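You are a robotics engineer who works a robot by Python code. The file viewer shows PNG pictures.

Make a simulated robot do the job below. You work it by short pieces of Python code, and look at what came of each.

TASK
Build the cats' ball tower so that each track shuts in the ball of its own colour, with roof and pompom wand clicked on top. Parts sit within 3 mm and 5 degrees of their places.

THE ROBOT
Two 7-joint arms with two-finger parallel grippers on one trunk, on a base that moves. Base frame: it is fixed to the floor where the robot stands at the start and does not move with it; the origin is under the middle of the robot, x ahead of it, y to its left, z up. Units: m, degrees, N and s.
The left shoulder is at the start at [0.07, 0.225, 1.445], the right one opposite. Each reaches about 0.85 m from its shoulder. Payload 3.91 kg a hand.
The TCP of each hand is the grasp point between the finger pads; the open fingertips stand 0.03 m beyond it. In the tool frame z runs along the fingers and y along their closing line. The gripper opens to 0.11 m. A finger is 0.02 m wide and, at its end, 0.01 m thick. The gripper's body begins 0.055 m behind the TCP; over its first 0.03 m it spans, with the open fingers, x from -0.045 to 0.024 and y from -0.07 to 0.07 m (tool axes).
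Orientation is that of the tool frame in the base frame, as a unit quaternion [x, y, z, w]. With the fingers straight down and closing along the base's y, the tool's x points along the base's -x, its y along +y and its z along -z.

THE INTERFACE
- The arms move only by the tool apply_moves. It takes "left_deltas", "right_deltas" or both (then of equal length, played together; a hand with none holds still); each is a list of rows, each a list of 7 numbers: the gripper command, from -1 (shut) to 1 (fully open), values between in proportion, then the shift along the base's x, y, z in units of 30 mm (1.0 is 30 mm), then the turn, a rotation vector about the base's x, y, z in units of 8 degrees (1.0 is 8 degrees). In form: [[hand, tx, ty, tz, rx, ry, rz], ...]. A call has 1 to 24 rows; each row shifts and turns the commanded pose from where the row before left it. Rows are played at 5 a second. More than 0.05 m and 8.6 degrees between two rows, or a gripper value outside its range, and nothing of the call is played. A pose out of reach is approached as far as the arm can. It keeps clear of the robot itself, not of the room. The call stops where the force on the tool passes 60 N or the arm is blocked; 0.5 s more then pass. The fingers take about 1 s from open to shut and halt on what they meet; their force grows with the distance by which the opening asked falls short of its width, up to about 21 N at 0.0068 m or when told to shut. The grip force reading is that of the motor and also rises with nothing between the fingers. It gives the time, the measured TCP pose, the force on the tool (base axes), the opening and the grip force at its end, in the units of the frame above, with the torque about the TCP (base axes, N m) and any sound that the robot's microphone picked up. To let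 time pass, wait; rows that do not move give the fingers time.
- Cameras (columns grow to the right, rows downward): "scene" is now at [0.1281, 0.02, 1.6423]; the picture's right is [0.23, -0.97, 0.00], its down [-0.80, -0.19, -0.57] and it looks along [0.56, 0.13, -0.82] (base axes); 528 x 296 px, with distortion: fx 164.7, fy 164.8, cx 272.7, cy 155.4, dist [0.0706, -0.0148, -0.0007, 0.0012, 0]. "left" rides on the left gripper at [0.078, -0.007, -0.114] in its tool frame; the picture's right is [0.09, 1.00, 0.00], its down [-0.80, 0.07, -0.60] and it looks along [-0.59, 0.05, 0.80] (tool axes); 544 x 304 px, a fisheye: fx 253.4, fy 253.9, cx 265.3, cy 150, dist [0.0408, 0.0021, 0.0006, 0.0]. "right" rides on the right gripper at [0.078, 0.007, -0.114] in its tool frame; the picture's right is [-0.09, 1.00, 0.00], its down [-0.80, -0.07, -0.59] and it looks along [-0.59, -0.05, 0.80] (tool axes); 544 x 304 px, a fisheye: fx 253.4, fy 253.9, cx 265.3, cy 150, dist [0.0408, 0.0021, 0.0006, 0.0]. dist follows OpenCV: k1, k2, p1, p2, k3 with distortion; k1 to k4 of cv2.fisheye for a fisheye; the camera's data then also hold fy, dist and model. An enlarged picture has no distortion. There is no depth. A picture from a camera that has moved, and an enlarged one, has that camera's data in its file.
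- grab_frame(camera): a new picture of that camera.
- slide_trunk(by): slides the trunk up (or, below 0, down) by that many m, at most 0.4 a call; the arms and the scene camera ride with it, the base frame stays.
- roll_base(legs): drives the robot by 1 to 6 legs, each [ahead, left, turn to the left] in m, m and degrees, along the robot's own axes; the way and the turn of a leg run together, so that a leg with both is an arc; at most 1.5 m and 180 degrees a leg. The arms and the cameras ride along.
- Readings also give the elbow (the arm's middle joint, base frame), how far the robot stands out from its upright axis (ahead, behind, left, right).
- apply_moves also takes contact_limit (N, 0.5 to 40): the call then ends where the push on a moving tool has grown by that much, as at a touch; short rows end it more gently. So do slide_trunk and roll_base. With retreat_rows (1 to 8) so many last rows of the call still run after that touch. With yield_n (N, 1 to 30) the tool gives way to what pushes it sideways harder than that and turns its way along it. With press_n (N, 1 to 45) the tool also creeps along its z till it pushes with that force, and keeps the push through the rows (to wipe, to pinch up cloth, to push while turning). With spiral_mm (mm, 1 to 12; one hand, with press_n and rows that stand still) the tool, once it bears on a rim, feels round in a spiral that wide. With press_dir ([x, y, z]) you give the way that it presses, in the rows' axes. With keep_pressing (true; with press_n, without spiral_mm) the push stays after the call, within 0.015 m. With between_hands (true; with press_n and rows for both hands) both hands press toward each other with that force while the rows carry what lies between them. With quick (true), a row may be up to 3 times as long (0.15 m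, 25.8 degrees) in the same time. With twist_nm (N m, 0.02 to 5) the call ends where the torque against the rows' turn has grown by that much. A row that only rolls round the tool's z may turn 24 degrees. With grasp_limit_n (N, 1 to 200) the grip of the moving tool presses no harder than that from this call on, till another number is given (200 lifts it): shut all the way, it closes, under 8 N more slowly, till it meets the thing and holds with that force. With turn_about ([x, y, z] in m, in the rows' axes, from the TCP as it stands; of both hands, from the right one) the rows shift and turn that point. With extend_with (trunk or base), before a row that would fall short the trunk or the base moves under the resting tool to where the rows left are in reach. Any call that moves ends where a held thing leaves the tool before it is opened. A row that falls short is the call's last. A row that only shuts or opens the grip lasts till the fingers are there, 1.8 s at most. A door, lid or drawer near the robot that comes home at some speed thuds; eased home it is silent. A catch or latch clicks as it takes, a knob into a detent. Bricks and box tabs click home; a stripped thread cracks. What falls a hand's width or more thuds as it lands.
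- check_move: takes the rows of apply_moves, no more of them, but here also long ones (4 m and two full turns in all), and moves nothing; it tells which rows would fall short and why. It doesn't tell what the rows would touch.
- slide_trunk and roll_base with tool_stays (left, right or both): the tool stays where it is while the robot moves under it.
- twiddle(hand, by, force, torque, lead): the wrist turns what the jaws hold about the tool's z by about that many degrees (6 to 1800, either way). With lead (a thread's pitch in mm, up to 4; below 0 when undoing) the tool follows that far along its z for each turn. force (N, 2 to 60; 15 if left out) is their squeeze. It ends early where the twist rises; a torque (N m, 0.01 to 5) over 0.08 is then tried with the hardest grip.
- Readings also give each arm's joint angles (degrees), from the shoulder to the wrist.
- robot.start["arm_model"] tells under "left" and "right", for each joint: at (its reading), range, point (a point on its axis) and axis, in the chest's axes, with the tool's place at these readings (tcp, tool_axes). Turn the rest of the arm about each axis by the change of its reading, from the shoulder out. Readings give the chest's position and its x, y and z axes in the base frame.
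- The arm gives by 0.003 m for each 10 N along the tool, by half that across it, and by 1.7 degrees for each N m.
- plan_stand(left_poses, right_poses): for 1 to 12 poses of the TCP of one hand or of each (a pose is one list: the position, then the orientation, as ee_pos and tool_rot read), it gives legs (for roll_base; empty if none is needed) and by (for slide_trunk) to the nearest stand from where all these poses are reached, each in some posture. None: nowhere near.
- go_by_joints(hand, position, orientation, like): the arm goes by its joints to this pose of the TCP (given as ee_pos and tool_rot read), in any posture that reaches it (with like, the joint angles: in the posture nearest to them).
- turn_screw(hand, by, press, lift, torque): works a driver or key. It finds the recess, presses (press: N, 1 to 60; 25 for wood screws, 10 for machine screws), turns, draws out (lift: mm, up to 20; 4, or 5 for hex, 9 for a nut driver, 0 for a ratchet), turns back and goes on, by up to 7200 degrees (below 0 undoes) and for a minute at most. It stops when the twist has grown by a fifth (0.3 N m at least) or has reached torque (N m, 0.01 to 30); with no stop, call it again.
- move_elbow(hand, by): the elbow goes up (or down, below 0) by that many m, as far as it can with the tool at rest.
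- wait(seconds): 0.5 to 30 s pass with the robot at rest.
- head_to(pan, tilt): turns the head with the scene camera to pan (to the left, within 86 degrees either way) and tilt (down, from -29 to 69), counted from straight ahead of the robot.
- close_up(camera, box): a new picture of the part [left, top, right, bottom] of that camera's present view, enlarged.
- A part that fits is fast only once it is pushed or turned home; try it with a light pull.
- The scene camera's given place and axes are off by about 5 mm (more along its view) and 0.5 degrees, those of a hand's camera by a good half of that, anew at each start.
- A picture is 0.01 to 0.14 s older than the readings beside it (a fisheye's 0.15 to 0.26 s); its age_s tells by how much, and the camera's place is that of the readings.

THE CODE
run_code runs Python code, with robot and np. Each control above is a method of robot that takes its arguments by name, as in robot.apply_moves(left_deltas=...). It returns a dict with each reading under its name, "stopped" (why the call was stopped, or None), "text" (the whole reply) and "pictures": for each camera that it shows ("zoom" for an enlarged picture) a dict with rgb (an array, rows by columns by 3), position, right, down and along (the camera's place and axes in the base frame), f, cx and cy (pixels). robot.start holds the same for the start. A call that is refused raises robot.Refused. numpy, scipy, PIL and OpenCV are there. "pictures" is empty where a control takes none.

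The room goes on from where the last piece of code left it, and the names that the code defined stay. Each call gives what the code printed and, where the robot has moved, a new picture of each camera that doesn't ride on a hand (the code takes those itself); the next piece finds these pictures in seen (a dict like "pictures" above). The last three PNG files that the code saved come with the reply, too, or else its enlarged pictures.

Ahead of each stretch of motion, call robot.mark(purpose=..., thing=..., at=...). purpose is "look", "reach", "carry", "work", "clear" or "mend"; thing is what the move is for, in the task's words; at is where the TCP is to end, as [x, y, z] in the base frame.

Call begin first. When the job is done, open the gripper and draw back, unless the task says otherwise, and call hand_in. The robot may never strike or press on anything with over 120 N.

Request:
begin()

```text
The code runs in /workdir/runs/start0.
clock: 0.0
left_ee_pos: [0.4574, 0.4221, 1.1244]
left_tool_rot: [0.001, 1.0, -0.001, -0.001]
left_contact_force: [0.5, -0.5, 0.1]
left_wrist_torque: [0.0, -0.03, -0.02]
left_width: 0.1102
left_finger_force: 0.0
left_joint angles: [-45.2, 129.5, 11.0, 99.1, -45.4, 20.3, 127.7]
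left_elbow: [0.2199, 0.4558, 1.5684]
right_ee_pos: [0.4431, -0.0283, 1.056]
right_tool_rot: [0.0, 1.0, -0.001, -0.001]
right_contact_force: [0.3, 0.1, 0.6]
right_wrist_torque: [0.04, -0.02, 0.0]
right_width: 0.11
right_finger_force: 0.0
right_joint angles: [8.0, -5.0, -26.4, 99.0, -3.0, -108.3, 29.6]
right_elbow: [0.13, -0.1913, 1.1497]
trunk travel left (down, up): [-0.94, 0.0]
robot x, y, heading: [0.0002, 0.0003, 0.0]
stands out: [0.509, 0.265, 0.532, 0.282]
chest position: [0.0055, 0.002, 1.4451]
chest axes: [[1.0, 0.0, -0.0035], [0.0, 1.0, -0.0018], [0.0035, 0.0018, 1.0]]
head pan, tilt: [13.2, 54.8]
at 0 s; pictures: scene
```

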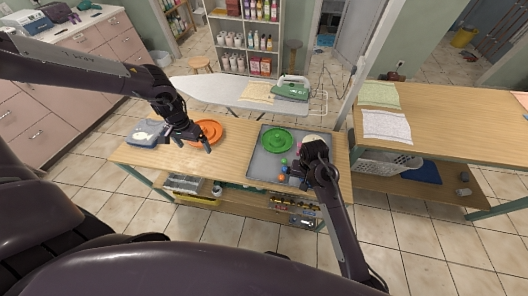

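```python
from PIL import Image
import json
print(robot.start.keys())
def save(p,name,scale=1):
    im=Image.fromarray(p['rgb'])
    if scale!=1: im=im.resize((int(im.width*scale),int(im.height*scale)),Image.LANCZOS)
    im.save(name)
a=robot.close_up(camera='scene',box=[230,105,350,195]); print(a['text']); za=a['pictures']['zoom']; print({k:v for k,v in za.items() if k!='rgb'}, za['rgb'].shape)
b=robot.close_up(camera='scene',box=[120,95,240,185]); zb=b['pictures']['zoom']
save(za,'a.png');save(zb,'b.png')
print(robot.start['arm_model'])
```

```text
dict_keys(['stopped', 'text', 'clock', 'left_ee_pos', 'left_tool_rot', 'left_contact_force', 'left_wrist_torque', 'left_width', 'left_finger_force', 'left_joint angles', 'left_elbow', 'right_ee_pos', 'right_tool_rot', 'right_contact_force', 'right_wrist_torque', 'right_width', 'right_finger_force', 'right_joint angles', 'right_elbow', 'trunk travel left (down, up)', 'robot x, y, heading', 'stands out', 'chest position', 'chest axes', 'head pan, tilt', 'pictures', 'arm_model'])
3.31 times; it has an f, cx and cy of its own
{'position': array([0.1281, 0.02  , 1.6423]), 'right': array([ 0.2286, -0.9735,  0.001 ]), 'down': array([-0.7979, -0.1879, -0.5727]), 'along': array([ 0.5577,  0.1301, -0.8198]), 'f': 545.5, 'cx': 208.4, 'cy': 165.5, 'age_s': 0.087} (296, 528, 3)
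{'left': {'at': [-45.2, 129.54, 11.0, 99.15, -45.42, 20.28, 127.67], 'range': [[-66.0, 170.0], [-23.0, 147.0], [-147.0, 147.0], [2.0, 144.0], [-84.0, 84.0], [-115.0, 115.0], [-172.0, 172.0]], 'point': [[0.0649, 0.1523, 0.0007], [0.0649, 0.2223, 0.0008], [0.1054, 0.2917, 0.0415], [0.2159, 0.451, 0.1245], [0.4315, 0.3971, -0.055], [0.4478, 0.4179, -0.1252], [0.4482, 0.418, -0.1802]], 'axis': [[0.0, -1.0, -0.0018], [0.7071, 0.0013, -0.7071], [-0.4501, -0.7703, -0.4516], [-0.4004, 0.6262, -0.669], [-0.5713, -0.7414, -0.352], [-0.7914, 0.6113, -0.0033], [-0.0061, -0.0025, 1.0]], 'slides': [False, False, False, False, False, False, False], 'tcp': [0.449, 0.4183, -0.3152], 'tool_axes': [[-1.0, 0.0003, -0.0061], [0.0002, 1.0, 0.0025], [0.0061, 0.0025, -1.0]]}, 'right': {'at': [7.97, -5.02, -26.38, 99.01, -2.98, -108.26, 29.64], 'range': [[-66.0, 170.0], [-23.0, 147.0], [-147.0, 147.0], [2.0, 144.0], [-84.0, 84.0], [-115.0, 115.0], [-172.0, 172.0]], 'point': [[0.0649, -0.1577, 0.0001], [0.0649, -0.2277, 0.0], [0.0777, -0.2196, -0.0887], [0.125, -0.192, -0.2924], [0.3723, -0.0683, -0.2204], [0.4341, -0.0332, -0.1965], [0.4344, -0.033, -0.2515]], 'axis': [[0.0, -1.0, -0.0018], [-0.9898, 0.0003, -0.1422], [0.1417, 0.0893, -0.9859], [0.451, -0.8924, -0.016], [0.278, 0.1575, -0.9476], [0.4945, -0.8692, 0.0006], [0.006, 0.0027, -1.0]], 'slides': [False, False, False, False, False, False, False], 'tcp': [0.4352, -0.0327, -0.3865], 'tool_axes': [[-1.0, 0.0, -0.006], [-0.0001, 1.0, 0.0027], [0.006, 0.0027, -1.0]]}}
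at 0 s; pictures: a.png, b.png
```

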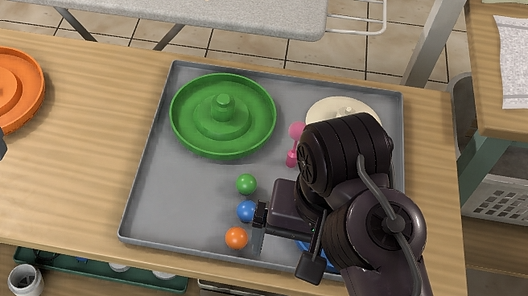

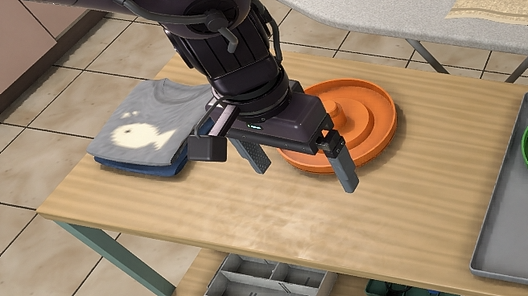

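```python
l=robot.grab_frame(camera='left'); r=robot.grab_frame(camera='right')
pl0=l['pictures']['left'];pr0=r['pictures']['right']
print({k:v for k,v in pl0.items() if k!='rgb'});print({k:v for k,v in pr0.items() if k!='rgb'})
save(pl0,'l.png',2);save(pr0,'r.png',2)
ps0=robot.grab_frame(camera='scene')['pictures']['scene']; save(ps0,'s.png',3)
```

```text
{'position': array([0.378 , 0.4171, 1.239 ]), 'right': array([-8.92e-02,  9.96e-01, -8.00e-04]), 'down': array([0.8009, 0.0723, 0.5946]), 'along': array([ 0.5922,  0.0524, -0.8041]), 'f': 253.4, 'cx': 265.3, 'cy': 150.0, 'fy': 253.9, 'dist': array([0.0408, 0.0021, 0.0006, 0.    ]), 'model': 'fisheye', 'age_s': 0.184}
{'position': array([ 0.3636, -0.0224,  1.167 ]), 'right': array([ 0.0892,  0.996 , -0.0023]), 'down': array([ 0.8015, -0.0703,  0.5939]), 'along': array([ 0.5913, -0.0548, -0.8046]), 'f': 253.4, 'cx': 265.3, 'cy': 150.0, 'fy': 253.9, 'dist': array([0.0408, 0.0021, 0.0006, 0.    ]), 'model': 'fisheye', 'age_s': 0.233}
at 0 s; pictures: l.png, r.png, s.png
```

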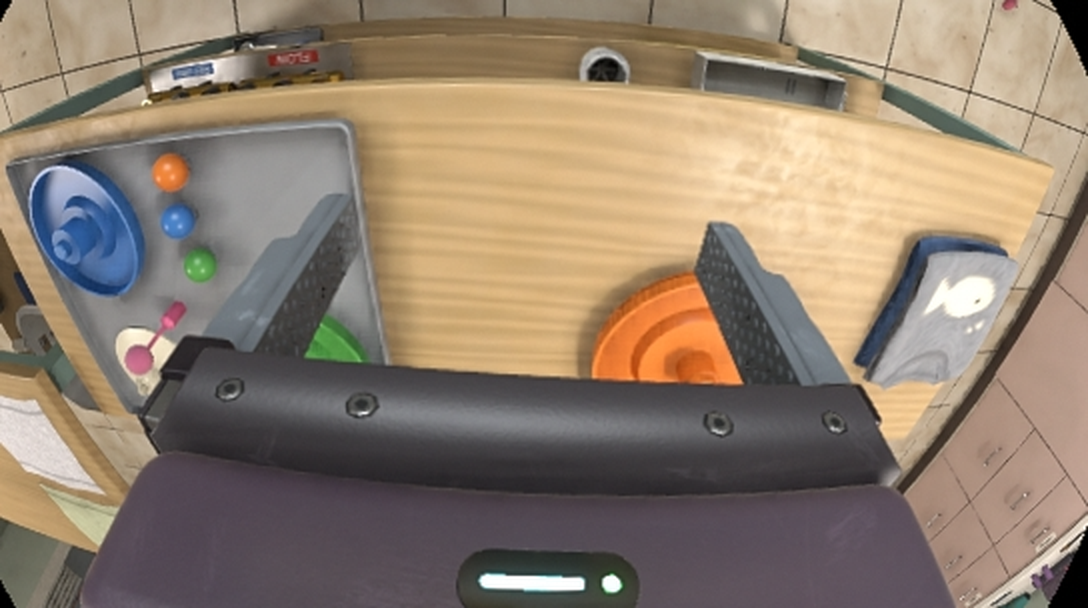

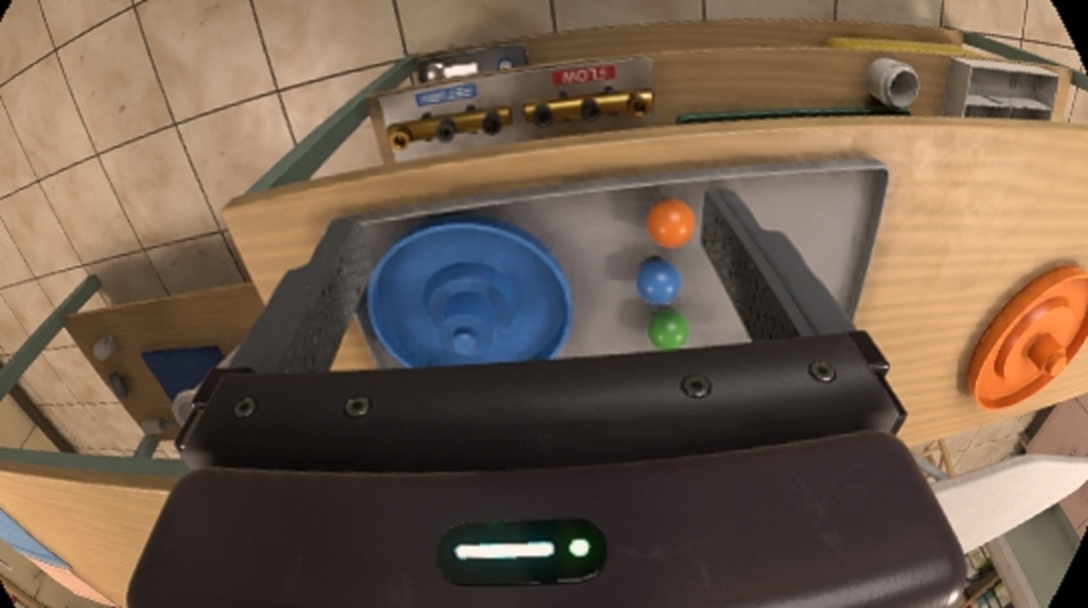

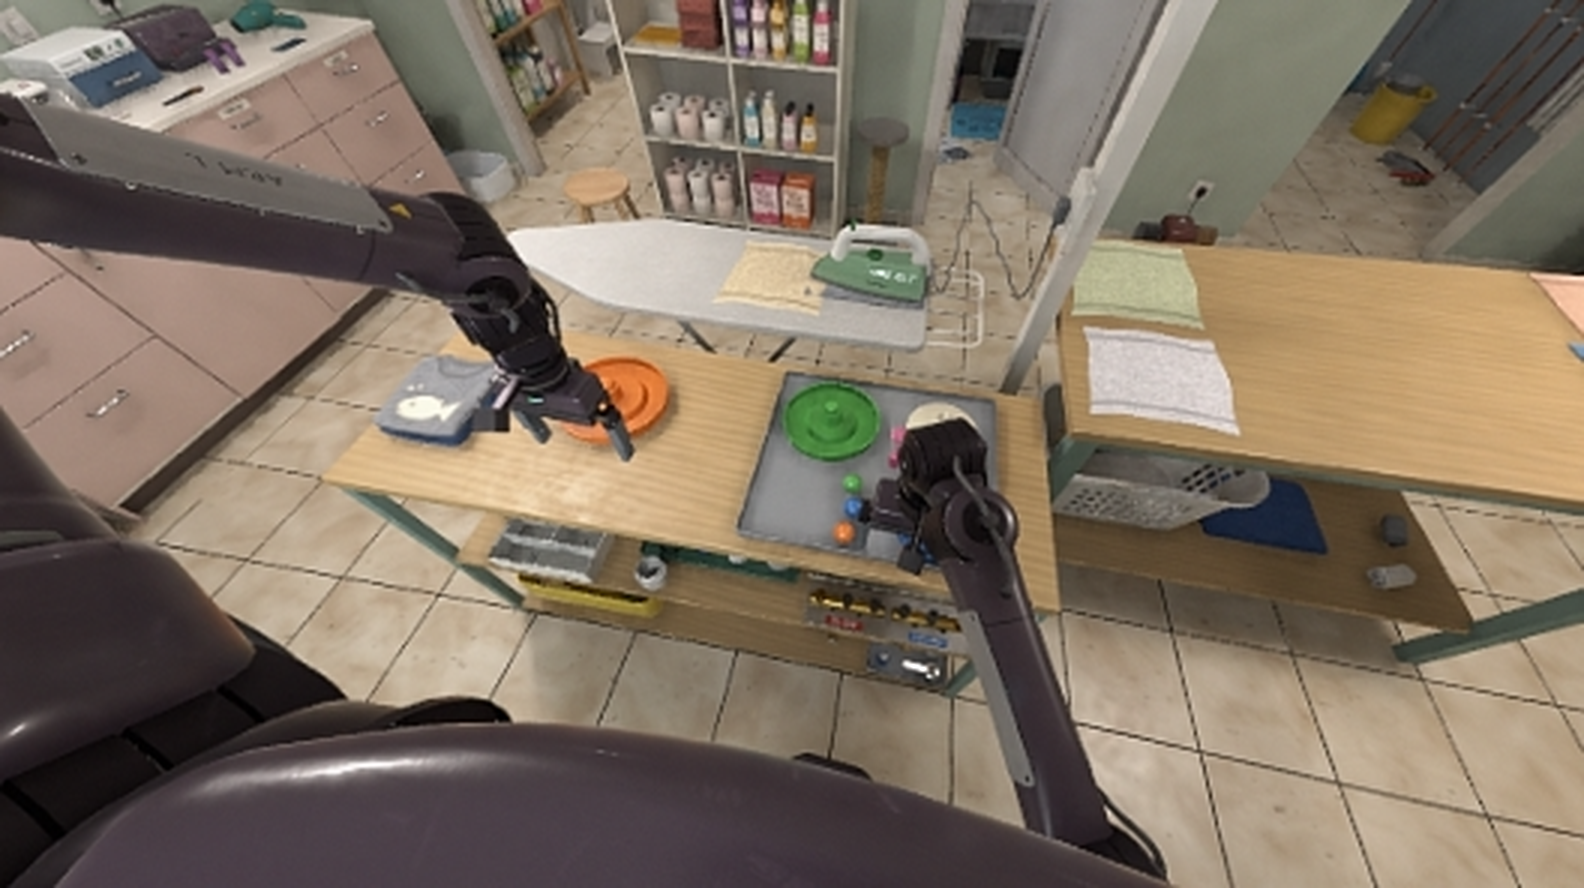

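```python
def zoom(cam,box,name=None,scale=2):
    z=robot.close_up(camera=cam,box=box)['pictures']['zoom']
    if name: save(z,name,scale)
    return z
zl1=zoom('left',[0,65,130,155],'a.png')
zl2=zoom('left',[30,130,130,215],'b.png')
zr1=zoom('right',[175,100,295,190],'c.png')
for z in (zl1,zl2,zr1): print({k:v for k,v in z.items() if k!='rgb'},z['rgb'].shape)
```

```text
{'position': array([0.378 , 0.4171, 1.239 ]), 'right': array([-8.92e-02,  9.96e-01, -8.00e-04]), 'down': array([0.8009, 0.0723, 0.5946]), 'along': array([ 0.5922,  0.0524, -0.8041]), 'f': 507.3, 'cx': 839.5, 'cy': 398.6, 'age_s': 0.184} (544, 544, 3)
{'position': array([0.378 , 0.4171, 1.239 ]), 'right': array([-8.92e-02,  9.96e-01, -8.00e-04]), 'down': array([0.8009, 0.0723, 0.5946]), 'along': array([ 0.5922,  0.0524, -0.8041]), 'f': 771.8, 'cx': 994.8, 'cy': 175.7, 'age_s': 0.184} (544, 544, 3)
{'position': array([ 0.3636, -0.0224,  1.167 ]), 'right': array([ 0.0892,  0.996 , -0.0023]), 'down': array([ 0.8015, -0.0703,  0.5939]), 'along': array([ 0.5913, -0.0548, -0.8046]), 'f': 1101.6, 'cx': 412.7, 'cy': 295.1, 'age_s': 0.233} (544, 544, 3)
at 0 s; pictures: a.png, b.png, c.png
```

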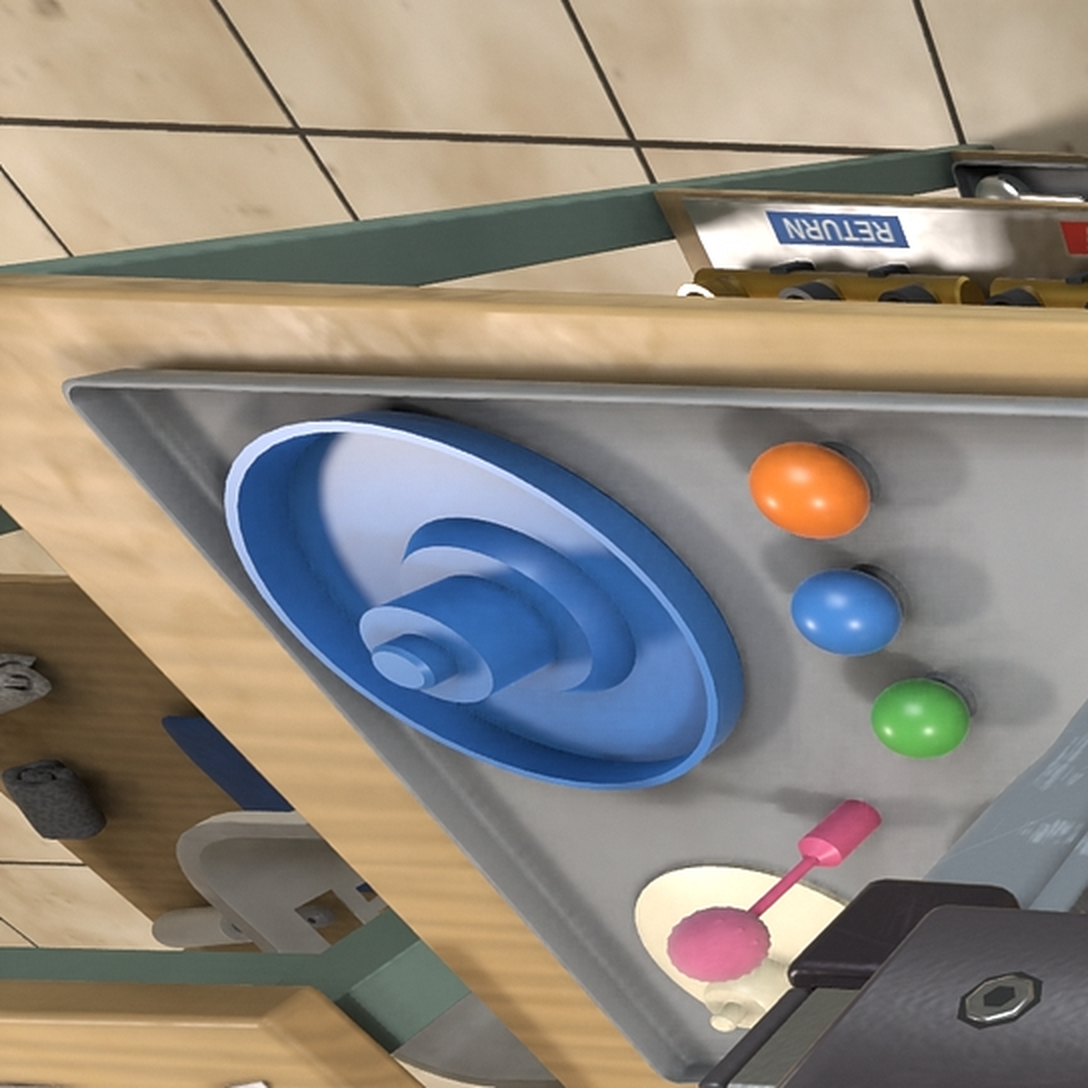

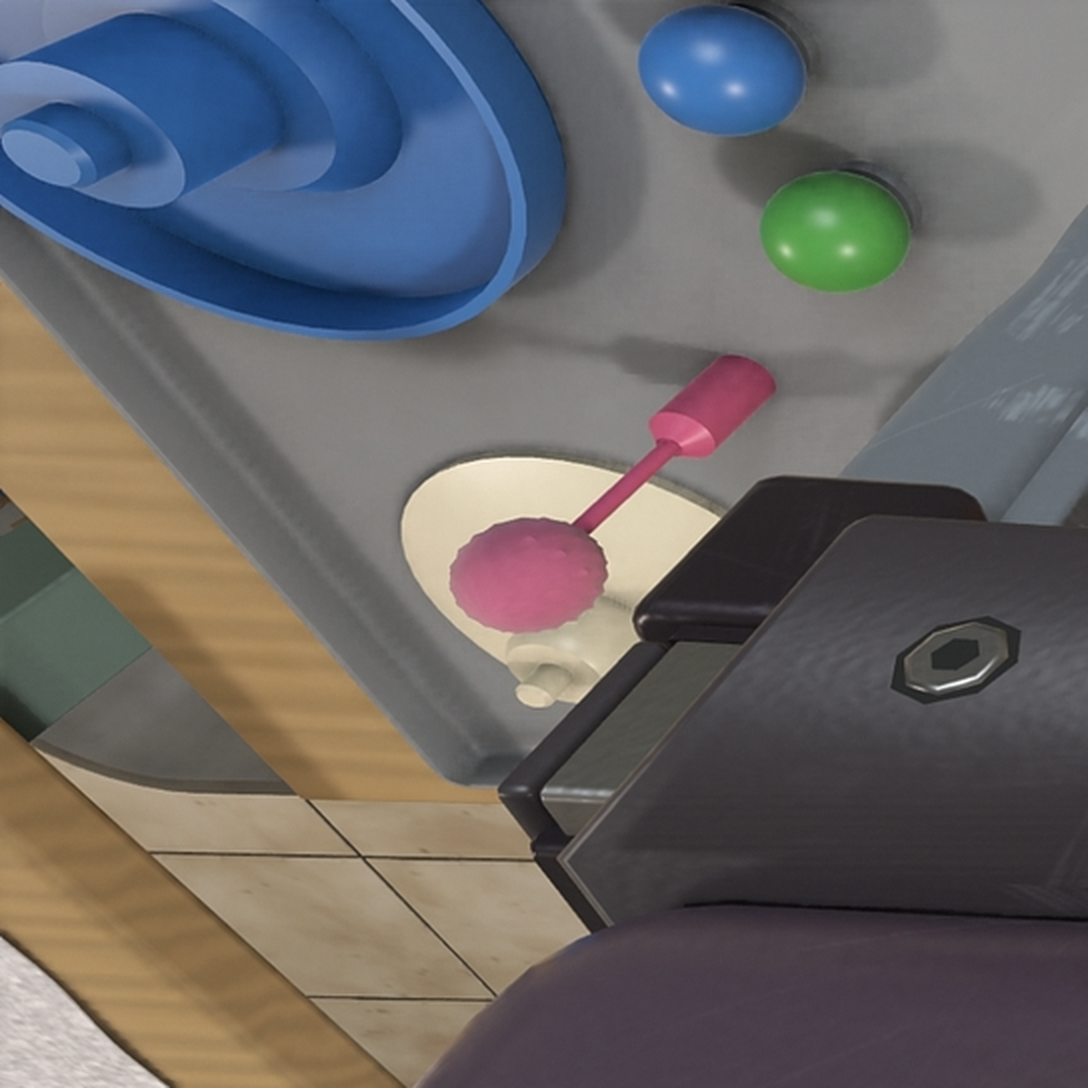

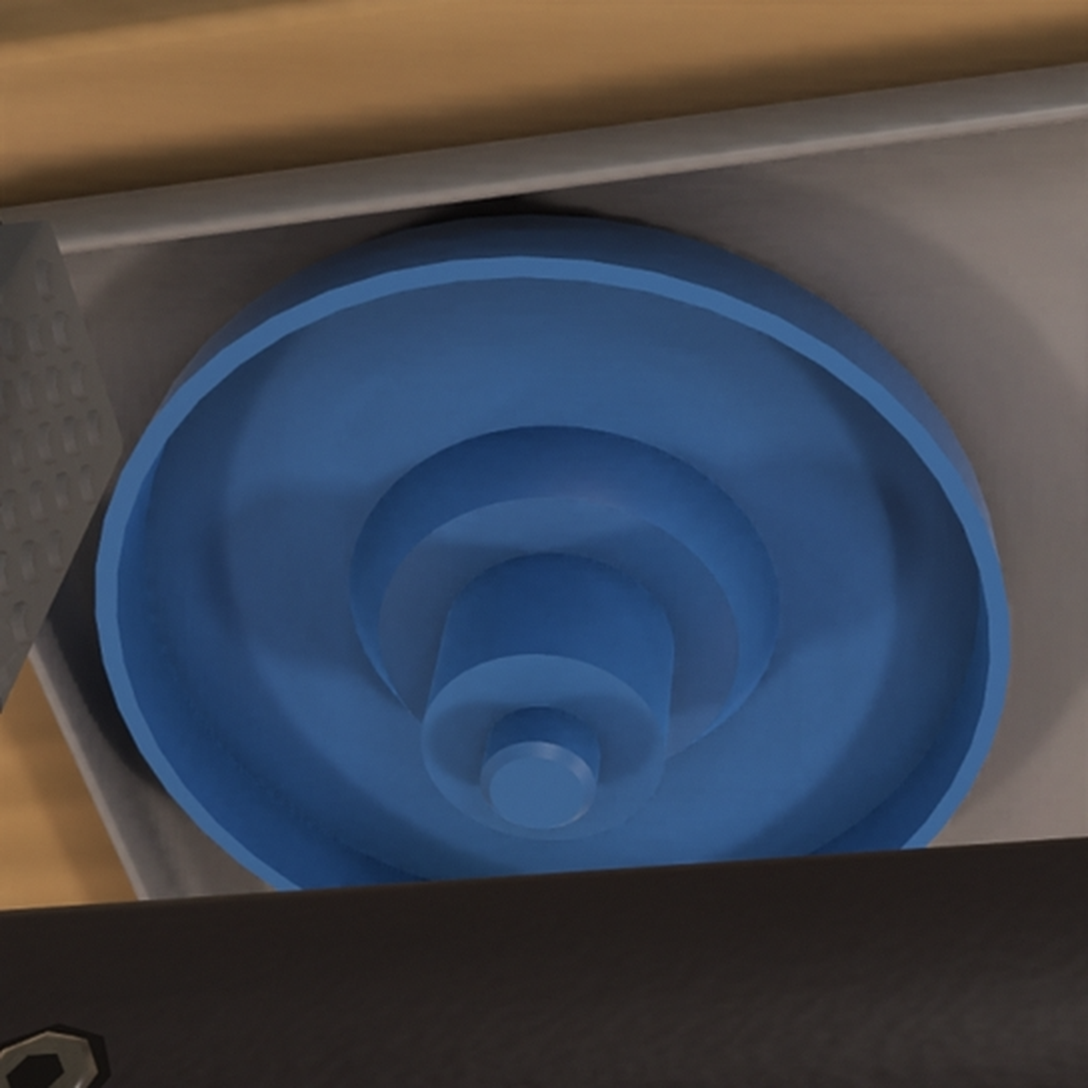

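```python
zr2=zoom('right',[470,120,544,215],'a.png')
zs1=zoom('scene',[252,120,304,160],'b.png')
zs2=zoom('scene',[284,122,336,162],'c.png')
for z in (zr2,zs1,zs2): print({k:v for k,v in z.items() if k!='rgb'},z['rgb'].shape)
```

```text
{'position': array([ 0.3636, -0.0224,  1.167 ]), 'right': array([ 0.0892,  0.996 , -0.0023]), 'down': array([ 0.8015, -0.0703,  0.5939]), 'along': array([ 0.5913, -0.0548, -0.8046]), 'f': 685.2, 'cx': -689.1, 'cy': 193.0, 'age_s': 0.233} (544, 544, 3)
{'position': array([0.1281, 0.02  , 1.6423]), 'right': array([ 0.2286, -0.9735,  0.001 ]), 'down': array([-0.7979, -0.1879, -0.5727]), 'along': array([ 0.5577,  0.1301, -0.8198]), 'f': 1224.8, 'cx': 224.9, 'cy': 261.9, 'age_s': 0.087} (296, 528, 3)
{'position': array([0.1281, 0.02  , 1.6423]), 'right': array([ 0.2286, -0.9735,  0.001 ]), 'down': array([-0.7979, -0.1879, -0.5727]), 'along': array([ 0.5577,  0.1301, -0.8198]), 'f': 1224.8, 'cx': -10.7, 'cy': 246.9, 'age_s': 0.087} (296, 528, 3)
at 0 s; pictures: a.png, b.png, c.png
```

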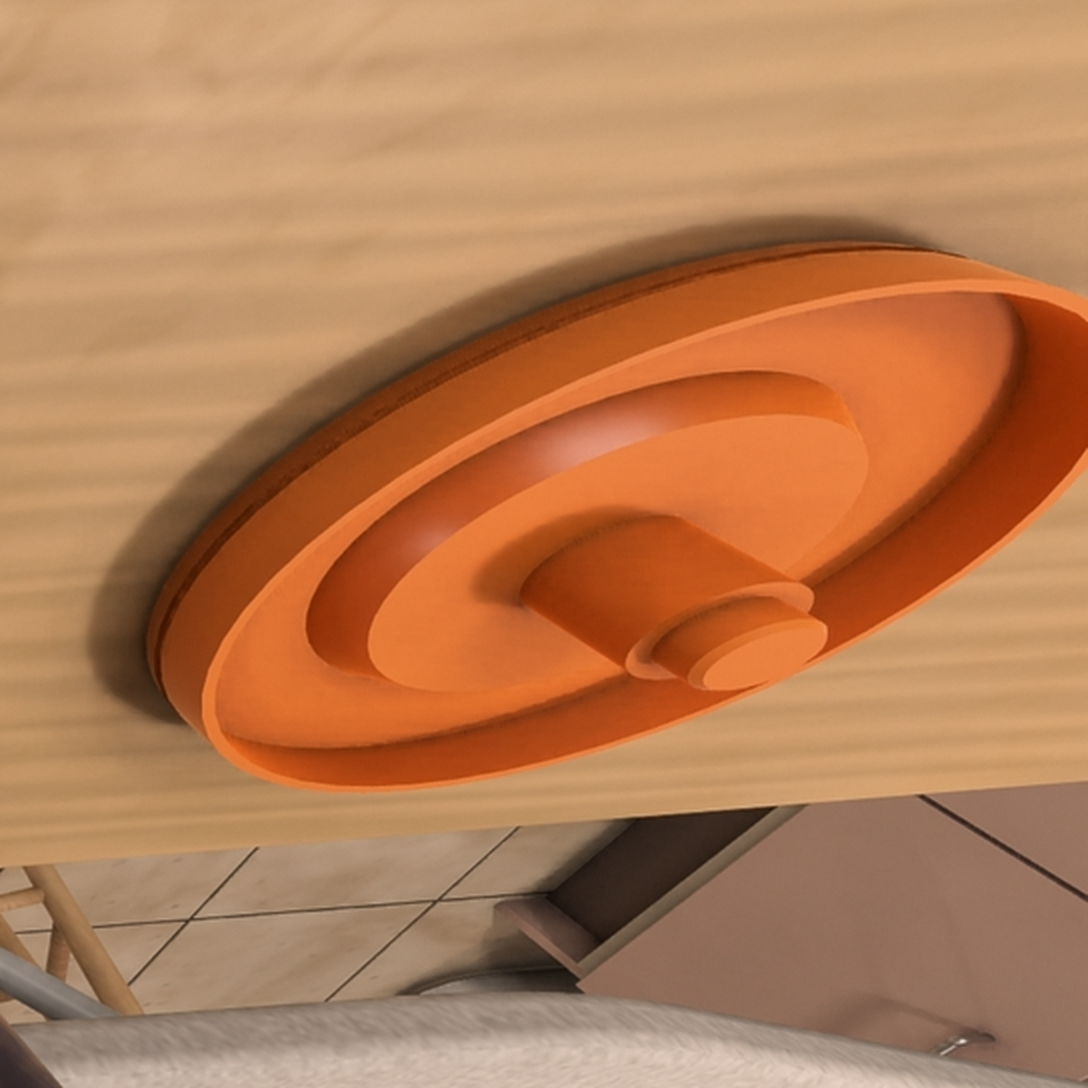

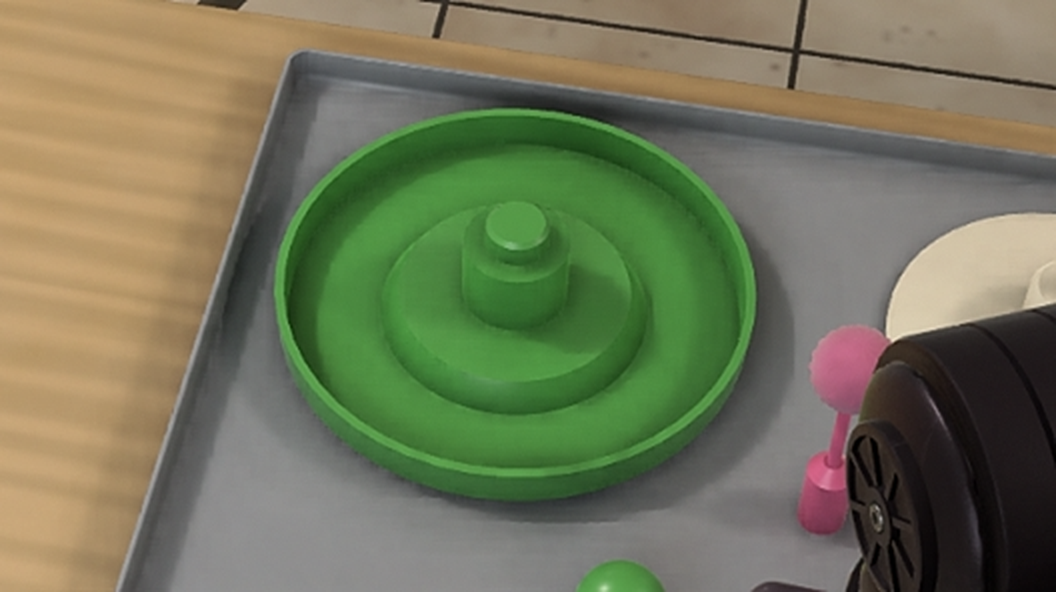

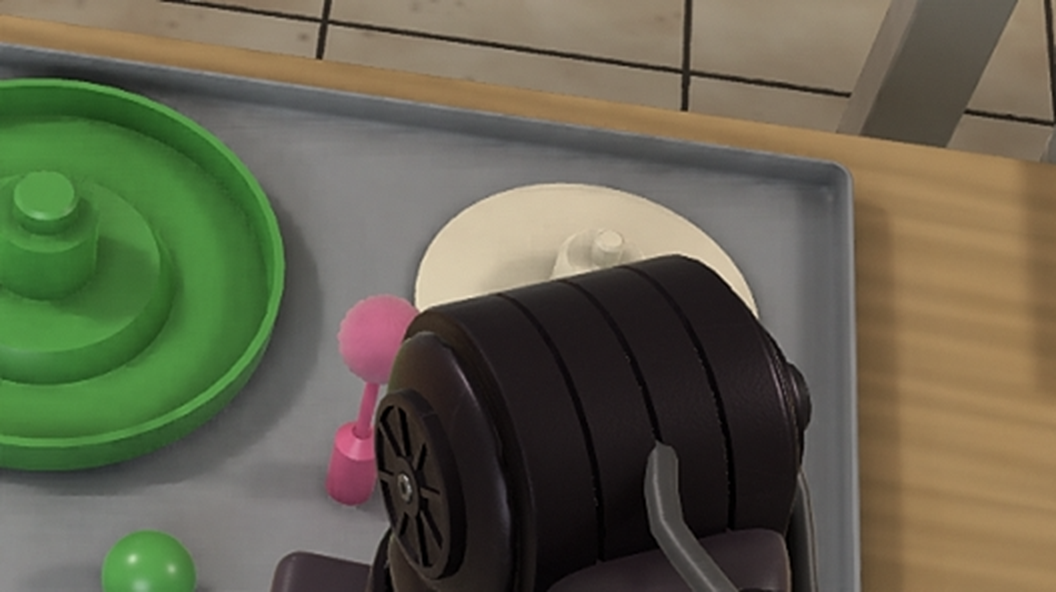

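```python
import cv2
from scipy.optimize import least_squares
from scipy.spatial.transform import Rotation as Rot
from scipy import ndimage as ndi
np.set_printoptions(precision=4,suppress=True)
def ray(p,u,v):
    u=np.asarray(u,float);v=np.asarray(v,float)
    d=((u-p['cx'])/p['f'])[...,None]*p['right']+((v-p['cy'])/p['f'])[...,None]*p['down']+p['along']
    return d/np.linalg.norm(d,axis=-1,keepdims=True)
def proj(p,X):
    d=np.asarray(X)-p['position']
    z=d@p['along']
    return np.stack([p['cx']+p['f']*(d@p['right'])/z,p['cy']+p['f']*(d@p['down'])/z],-1)
def onz(p,u,v,z):
    d=ray(p,u,v);t=(z-p['position'][2])/d[...,2]
    return p['position']+d*t[...,None]
def tri(rs):
    A=np.zeros((3,3));b=np.zeros(3)
    for o,d in rs:
        M=np.eye(3)-np.outer(d,d);A+=M;b+=M@o
    X=np.linalg.solve(A,b)
    return X,[float(np.linalg.norm(np.cross(X-o,d)))*1000 for o,d in rs]
zr3=zoom('right',[300,92,370,180],'a.png')
zs3=zoom('scene',[262,152,306,186],'b.png')
zl3=zoom('left',[290,125,400,200],'c.png')
```

```text
at 0 s; pictures: a.png, b.png, c.png
```

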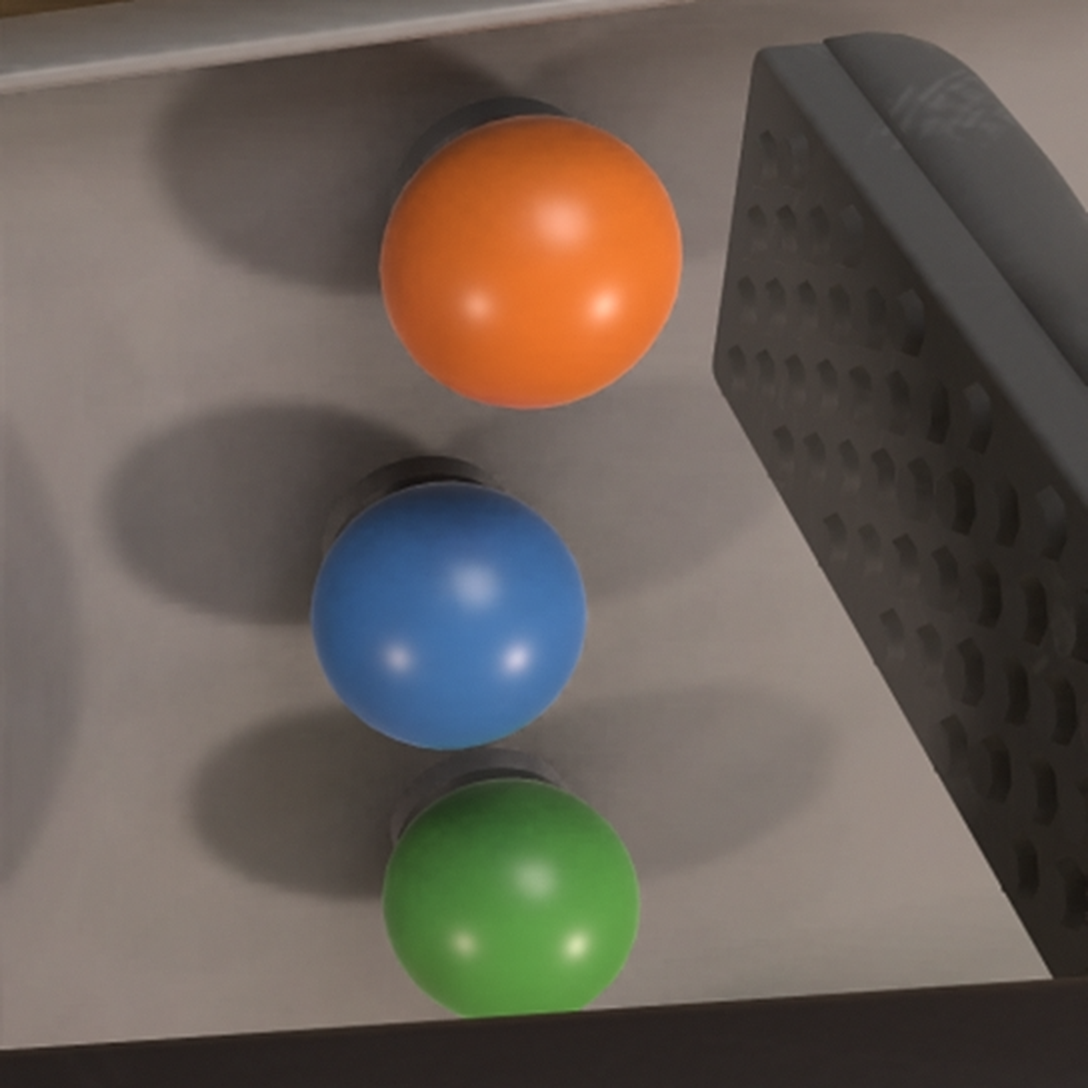

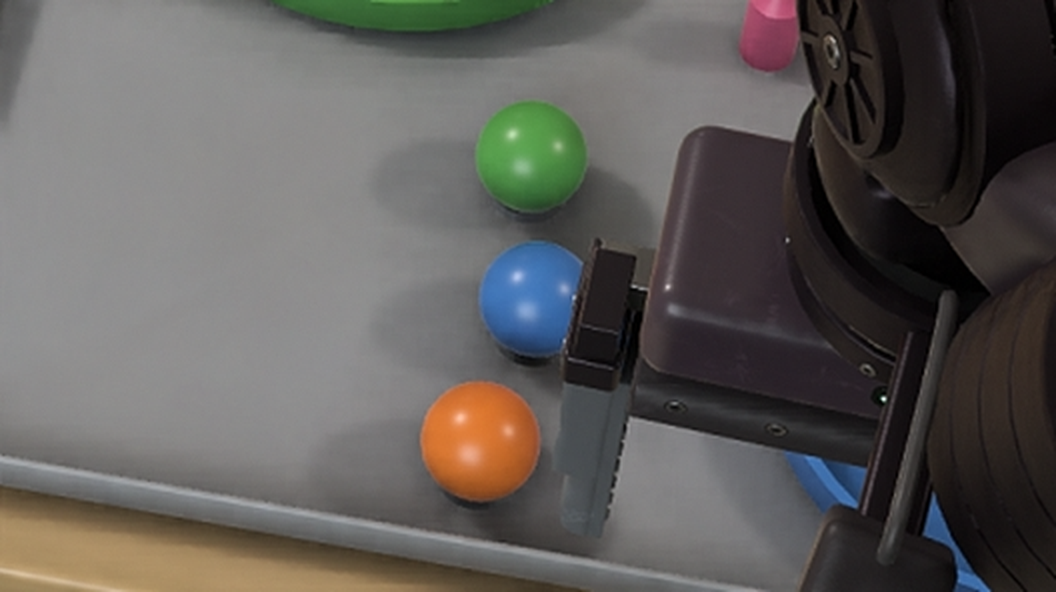

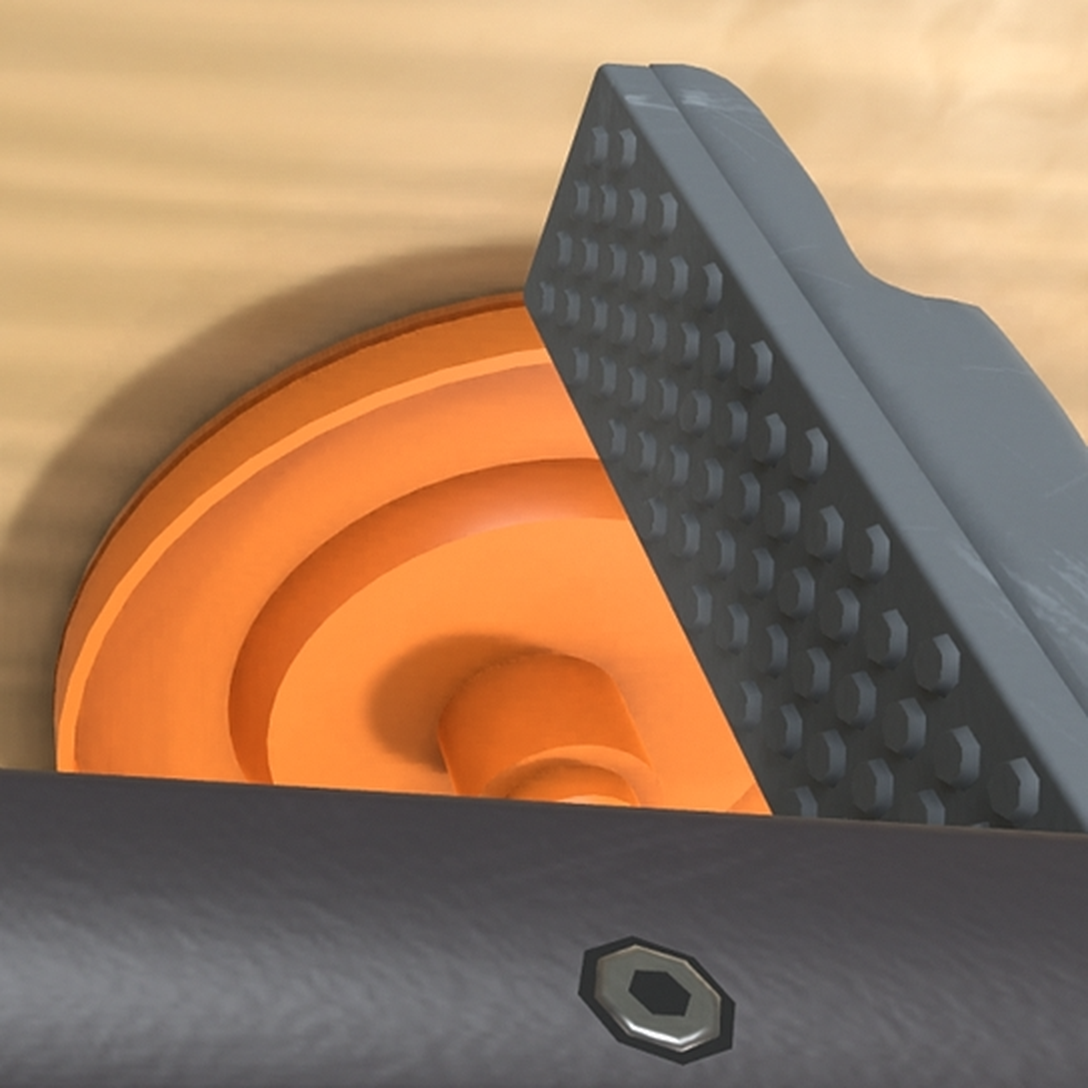

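```python
def D(u): # displayed 2x pixel -> source pixel
    return (np.asarray(u,float)+0.5)/2-0.5
def hsvmask(p,col):
    h=cv2.cvtColor(p['rgb'],cv2.COLOR_RGB2HSV).astype(int)
    H,S,V=h[...,0],h[...,1],h[...,2]
    if col=='orange': return (H>=4)&(H<=16)&(S>130)&(V>70)
    if col=='green': return (H>=40)&(H<=75)&(S>85)&(V>25)
    if col=='blue': return (H>=98)&(H<=120)&(S>80)&(V>35)
    if col=='pink': return ((H>=160)|(H<=1))&(S>80)&(V>50)
def cone(p,col,seed):
    m=ndi.binary_fill_holes(hsvmask(p,col)); lab,n=ndi.label(m)
    k=lab[int(seed[1]),int(seed[0])]; assert k>0
    m=(lab==k).astype(np.uint8)
    c=max(cv2.findContours(m,cv2.RETR_EXTERNAL,cv2.CHAIN_APPROX_NONE)[0],key=len)[:,0,:].astype(float)
    R=ray(p,c[:,0],c[:,1])
    def f(x): return (np.arccos(np.clip(R@ray(p,x[0],x[1]),-1,1))-x[2])*p['f']
    s=least_squares(f,[c[:,0].mean(),c[:,1].mean(),0.03],loss='cauchy',f_scale=0.4)
    return ray(p,s.x[0],s.x[1]),s.x[2]+0.5/p['f']
balls={}
for col,sl,sr,ss in [('orange',(810,490),(530,260),(480,440)),('blue',(846,612),(448,615),(530,300)),('green',(920,717),(510,900),(531,156))]:
    o=[(p,)+cone(p,col,D(s)) for p,s in ((zl1,sl),(zr3,sr),(zs3,ss))]
    X,e=tri([(p['position'],d) for p,d,a in o])
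    X2,e2=tri([(p['position'],d) for p,d,a in o[:2]])
    print(col,X,e,X2,e2,[np.linalg.norm(X2-p['position'])*np.sin(a)*2 for p,d,a in o])
    balls[col]=X2
def T(*obs):
    return tri([(p['position'],ray(p,*D(uv))) for p,uv in obs])
print('blue peg',T((zl1,(398,667)),(zr1,(537,793))))
print('pompom',T((zl2,(528,575)),(zs1,(856,369))))
print('roof peg',T((zl2,(533,693)),(zs2,(608,240))))
print('wand cone top',T((zl2,(672,445)),(zs1,(834,464))))
```

```text
orange [0.5547 0.0701 0.8222] [3.6270929713215176, 1.7141517267725122, 1.9661312035207266] [0.5557 0.0698 0.8224] [2.657730501522546, 2.657730501522462] [np.float64(0.03768569834090141), np.float64(0.03753018393931001), np.float64(0.03714470934432969)]
blue [0.611  0.0629 0.8217] [4.045070385355452, 1.9416110582249555, 2.106743625086506] [0.612  0.0628 0.822 ] [2.989928471359043, 2.9899284713592498] [np.float64(0.03841217455456329), np.float64(0.03733303135263998), np.float64(0.0376743307373994)]
green [0.6664 0.0758 0.821 ] [4.377453747003729, 2.1769761783962798, 2.280418970794826] [0.6675 0.0759 0.8214] [3.2580770364638965, 3.2580770364640177] [np.float64(0.03734828808786965), np.float64(0.037438147255112686), np.float64(0.036794212823970746)]
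blue peg (array([ 0.633 , -0.1013,  0.8617]), [2.588639308941243, 2.588639308941454])
pompom (array([0.747 , 0.0025, 0.8991]), [4.519837813068591, 4.519837813068342])
roof peg (array([ 0.8634, -0.0838,  0.8505]), [5.188114663715042, 5.188114663715142])
wand cone top (array([0.7477, 0.0028, 0.8361]), [4.796293392960357, 4.796293392960249])
at 0 s; pictures: none, as the robot has not moved
```

```python
zs4=zoom('scene',[182,113,232,153],'a.png')
print('table edge',onz(zb,37,210,0.8),onz(zb,480,292,0.8),onz(za,0,240,0.8),onz(za,340,292,0.8), onz(zl1,*D((0,277)),0.8),onz(zl1,*D((1087,308)),0.8))
print('far edge',onz(za,0,30,0.8),onz(za,448,95,0.8))
print('green peg',onz(zs1,*D((517,226)),0.862))
print('orange peg',onz(zr2,*D((765,654)),0.862))
print('green rim',onz(zs1,*D((276,290)),0.823),onz(zs1,*D((756,295)),0.823),onz(zs1,*D((517,108)),0.823),onz(zs1,*D((517,477)),0.823))
print('blue rim',onz(zr1,*D((97,600)),0.823),onz(zr1,*D((1010,630)),0.823),onz(zr1,*D((530,257)),0.823))
```

```text
table edge [0.4531 1.0894 0.8   ] [0.4831 0.2415 0.8   ] [0.4669 0.4666 0.8   ] [ 0.5065 -0.1112  0.8   ] [ 0.5083 -0.2301  0.8   ] [0.4817 0.19   0.8   ]
far edge [0.9588 0.7017 0.8   ] [ 0.9883 -0.2887  0.8   ]
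green peg [0.8159 0.1516 0.862 ]
orange peg [0.7545 0.6335 0.862 ]
green rim [0.7896 0.2527 0.823 ] [0.8349 0.048  0.823 ] [0.9214 0.1737 0.823 ] [0.715  0.1286 0.823 ]
blue rim [ 0.6062 -0.1875  0.823 ] [ 0.6291 -0.0106  0.823 ] [ 0.5398 -0.0908  0.823 ]
at 0 s; pictures: a.png
```

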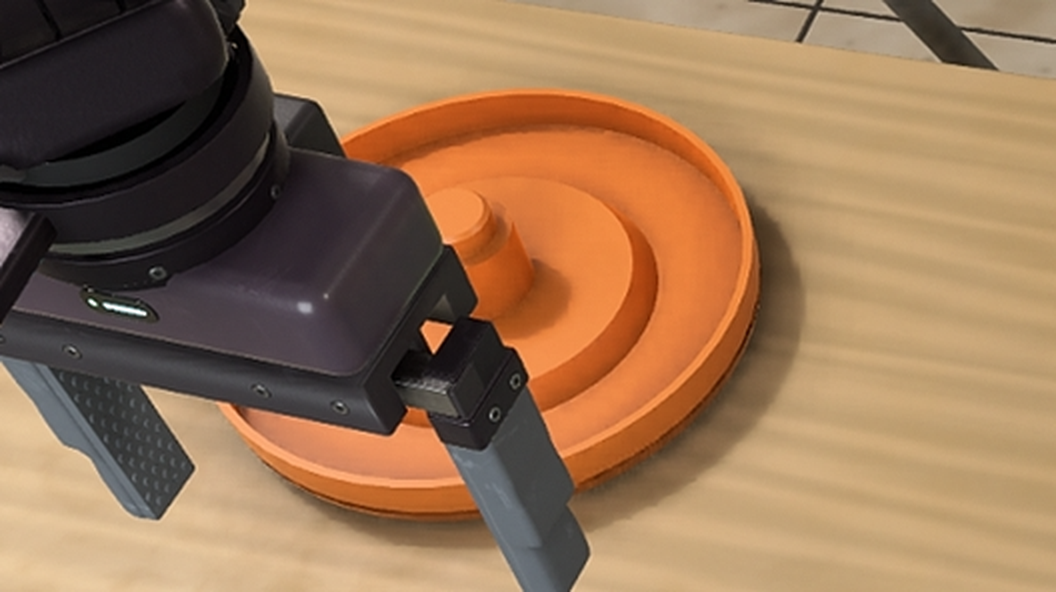

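```python
def circ(c,r,z,n=90,a0=0,a1=360):
    t=np.radians(np.linspace(a0,a1,n))
    return np.stack([c[0]+r*np.cos(t),c[1]+r*np.sin(t),np.full(n,z)],-1)
def overlay(p,curves,name,scale=2):
    im=np.array(Image.fromarray(p['rgb']).resize((p['rgb'].shape[1]*scale,p['rgb'].shape[0]*scale),Image.LANCZOS))
    for C in curves:
        uv=(proj(p,C)+0.5)*scale-0.5
        for q in np.atleast_2d(uv):
            if np.all(np.abs(q)<5000): cv2.circle(im,(int(round(q[0]*16)),int(round(q[1]*16))),14,(255,255,0),-1,cv2.LINE_AA,4)
    Image.fromarray(im).save(name)
def fit_stack(p,pts,zfix,c0):
    # pts: dict name->(list of 2x pixels, z guess); first name's z is fixed
    names=list(pts)
    def f(x):
        out=[]
        for i,n in enumerate(names):
            q=D(np.array(pts[n][0])); z=x[2+2*i+1]
            P=onz(p,q[:,0],q[:,1],z)
            out+=list((np.linalg.norm(P[:,:2]-x[:2],axis=1)-x[2+2*i])*1000)
        out.append((x[3]-zfix)*1e5)
        return out
    x0=list(c0)
    for n in names: x0+=[0.03,pts[n][1]]
    s=least_squares(f,x0)
    print('centre',s.x[:2],'rms',np.sqrt(np.mean(np.square(s.fun))))
    for i,n in enumerate(names): print('  ',n,'r %.4f z %.4f'%tuple(s.x[2+2*i:4+2*i]))
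    return s.x
fit_stack(zr1,{'rim':([(97,600),(530,257),(1010,630),(275,890),(930,848),(160,415)],0.825),
 'conebase':([(350,585),(550,425),(779,595),(420,720),(700,742)],0.807),
 'conetop':([(379,640),(555,498),(739,655)],0.817),
 'hubbase':([(450,605),(550,553),(672,625)],0.817),
 'hubtop':([(422,740),(540,655),(667,750),(545,840)],0.85),
 'pegtop':([(489,792),(537,756),(585,795),(537,829)],0.862),
 'bottom':([(540,215),(400,232),(700,240)],0.803)},0.825,(0.63,-0.1))
fit_stack(zl1,{'rim':([(224,505),(335,420),(720,690),(620,790),(400,720),(550,495)],0.825),
 'hubtop':([(360,628),(392,606),(493,680),(462,703)],0.85),
 'pegtop':([(372,658),(385,649),(424,676),(410,686)],0.862),
 'bottom':([(742,675),(390,411),(600,489)],0.803)},0.825,(0.63,-0.1))
fit_stack(zs1,{'rim':([(276,290),(756,295),(517,108),(517,477)],0.825),
 'conebase':([(382,310),(650,315),(517,413)],0.807),
 'hubtop':([(462,240),(571,242),(517,281)],0.85),
 'hubbase':([(464,288),(568,290),(516,328)],0.817),
 'pegtop':([(488,225),(546,226),(517,203),(517,248)],0.862),
 'bottom':([(517,501),(400,477),(640,475)],0.803)},0.825,(0.81,0.15))
fit_stack(zr2,{'rim':([(201,708),(345,792),(985,279),(600,372),(640,735),(1000,545),(1087,312)],0.83),
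 'conetop':([(368,645),(460,692),(868,462),(785,414)],0.817),
 'hubtop':([(626,662),(650,680),(812,598),(775,581)],0.85),
 'pegtop':([(703,678),(725,690),(826,638),(798,625)],0.862),
 'bottom':([(147,640),(840,241),(500,328)],0.803)},0.83,(0.75,0.63))
fit_stack(zs4,{'rim':([(540,89),(758,250),(400,487),(620,425),(222,408),(345,135)],0.83),
 'conetop':([(633,260),(520,177),(540,375),(600,330)],0.817),
 'pegtop':([(487,210),(460,188),(450,239),(428,197)],0.862),
 'bottom':([(400,520),(300,497),(680,424)],0.803)},0.83,(0.75,0.63))
```

```text
centre [ 0.6282 -0.1002] rms 0.18012133222314544
   rim r 0.0897 z 0.8250
   conebase r 0.0441 z 0.8070
   conetop r 0.0359 z 0.8196
   hubbase r 0.0235 z 0.8201
   hubtop r 0.0229 z 0.8512
   pegtop r 0.0089 z 0.8632
   bottom r 0.0876 z 0.8040
centre [ 0.6353 -0.1004] rms 0.46014789027621206
   rim r 0.0914 z 0.8250
   hubtop r 0.0233 z 0.8525
   pegtop r 0.0089 z 0.8642
   bottom r 0.0886 z 0.8052
centre [0.8164 0.1514] rms 0.26954785413826804
   rim r 0.1051 z 0.8250
   conebase r 0.0593 z 0.8084
   hubtop r 0.0233 z 0.8529
   hubbase r 0.0228 z 0.8212
   pegtop r 0.0125 z 0.8618
   bottom r 0.1050 z 0.8073
centre [0.7487 0.6206] rms 0.6777118882691096
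   rim r 0.1160 z 0.8300
   conetop r 0.0645 z 0.8257
   hubtop r 0.0225 z 0.8568
   pegtop r 0.0147 z 0.8683
   bottom r 0.1143 z 0.8043
centre [0.7643 0.6359] rms 0.9270174422879631
   rim r 0.1208 z 0.8300
   conetop r 0.0660 z 0.8249
   pegtop r 0.0157 z 0.8680
   bottom r 0.1293 z 0.8196
at 0 s; pictures: none, as the robot has not moved
```

```python
R0=Rot.from_quat([0,1,0,0])
def ori(yaw,lean=0):
    # fingers lean outward (towards heading yaw) by lean degrees, camera on the near side
    return Rot.from_euler('z',yaw,degrees=True)*Rot.from_euler('y',-lean,degrees=True)*R0
def pose(p,R): return [float(x) for x in p]+[float(x) for x in R.as_quat()]
for lean in (0,10,20,30):
    P=[pose((0.555,0.07,0.84),ori(0,0)),pose((0.816,0.151,0.855),ori(0,lean)),pose((0.63,-0.1,0.855),ori(-30,lean)),pose((0.863,-0.084,0.845),ori(-25,lean)),
       pose((0.757,0.63,0.90),ori(35,lean)),pose((0.757,0.63,1.03),ori(35,lean))]
    r=robot.plan_stand(left_poses=P); print(lean,r['text'])
AM=robot.start['arm_model']
def fk(hand,q,full=False):
    m=AM[hand];R=np.eye(3);t=np.zeros(3);pts=[]
    for i in range(7):
        a=np.array(m['axis'][i]);a=a/np.linalg.norm(a);p=np.array(m['point'][i])
        pts.append(R@p+t)
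        Ri=Rot.from_rotvec(a*np.radians(q[i]-m['at'][i])).as_matrix()
        t=t+R@(p-Ri@p);R=R@Ri
    tcp=R@np.array(m['tcp'])+t; Rt=R@np.array(m['tool_axes']).T
    return (tcp,Rt,np.array(pts)) if full else (tcp,Rt)
print(fk('left',[0]*7,True))
print(fk('right',[0]*7,True))
zz=zoom('scene',[130,170,370,296],'a.png')
```

```text
0 legs: [[0.15, 0.225, 0.0], [0.0, 0.0, -60.0]]
by: -0.4
10 legs: [[0.15, 0.15, 0.0], [0.0, 0.0, -60.0]]
by: -0.3
20 legs: [[0.15, 0.15, 0.0], [0.0, 0.0, -60.0]]
by: -0.3
30 legs: [[0.15, 0.075, 0.0], [0.0, 0.0, -30.0]]
by: -0.2
(array([ 0.0677,  0.2239, -0.8492]), array([[-1.    , -0.0001,  0.0035],
       [ 0.    ,  1.    ,  0.0018],
       [-0.0035,  0.0018, -1.    ]]), array([[ 0.0649,  0.1523,  0.0007],
       [ 0.0649,  0.2223,  0.0008],
       [ 0.0652,  0.2224, -0.0893],
       [ 0.0859,  0.2229, -0.2991],
       [ 0.0669,  0.2234, -0.5842],
       [ 0.0671,  0.2235, -0.6592],
       [ 0.0673,  0.2236, -0.7142]]))
(array([ 0.0679, -0.2261, -0.85  ]), array([[-1.    , -0.0002,  0.0037],
       [-0.0001,  1.    ,  0.0018],
       [-0.0037,  0.0018, -1.    ]]), array([[ 0.0649, -0.1577,  0.0001],
       [ 0.0649, -0.2277, -0.    ],
       [ 0.0653, -0.2275, -0.09  ],
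       [ 0.086 , -0.2271, -0.2999],
       [ 0.067 , -0.2265, -0.585 ],
       [ 0.0672, -0.2265, -0.66  ],
       [ 0.0674, -0.2263, -0.715 ]]))
at 0 s; pictures: scene, a.png
```

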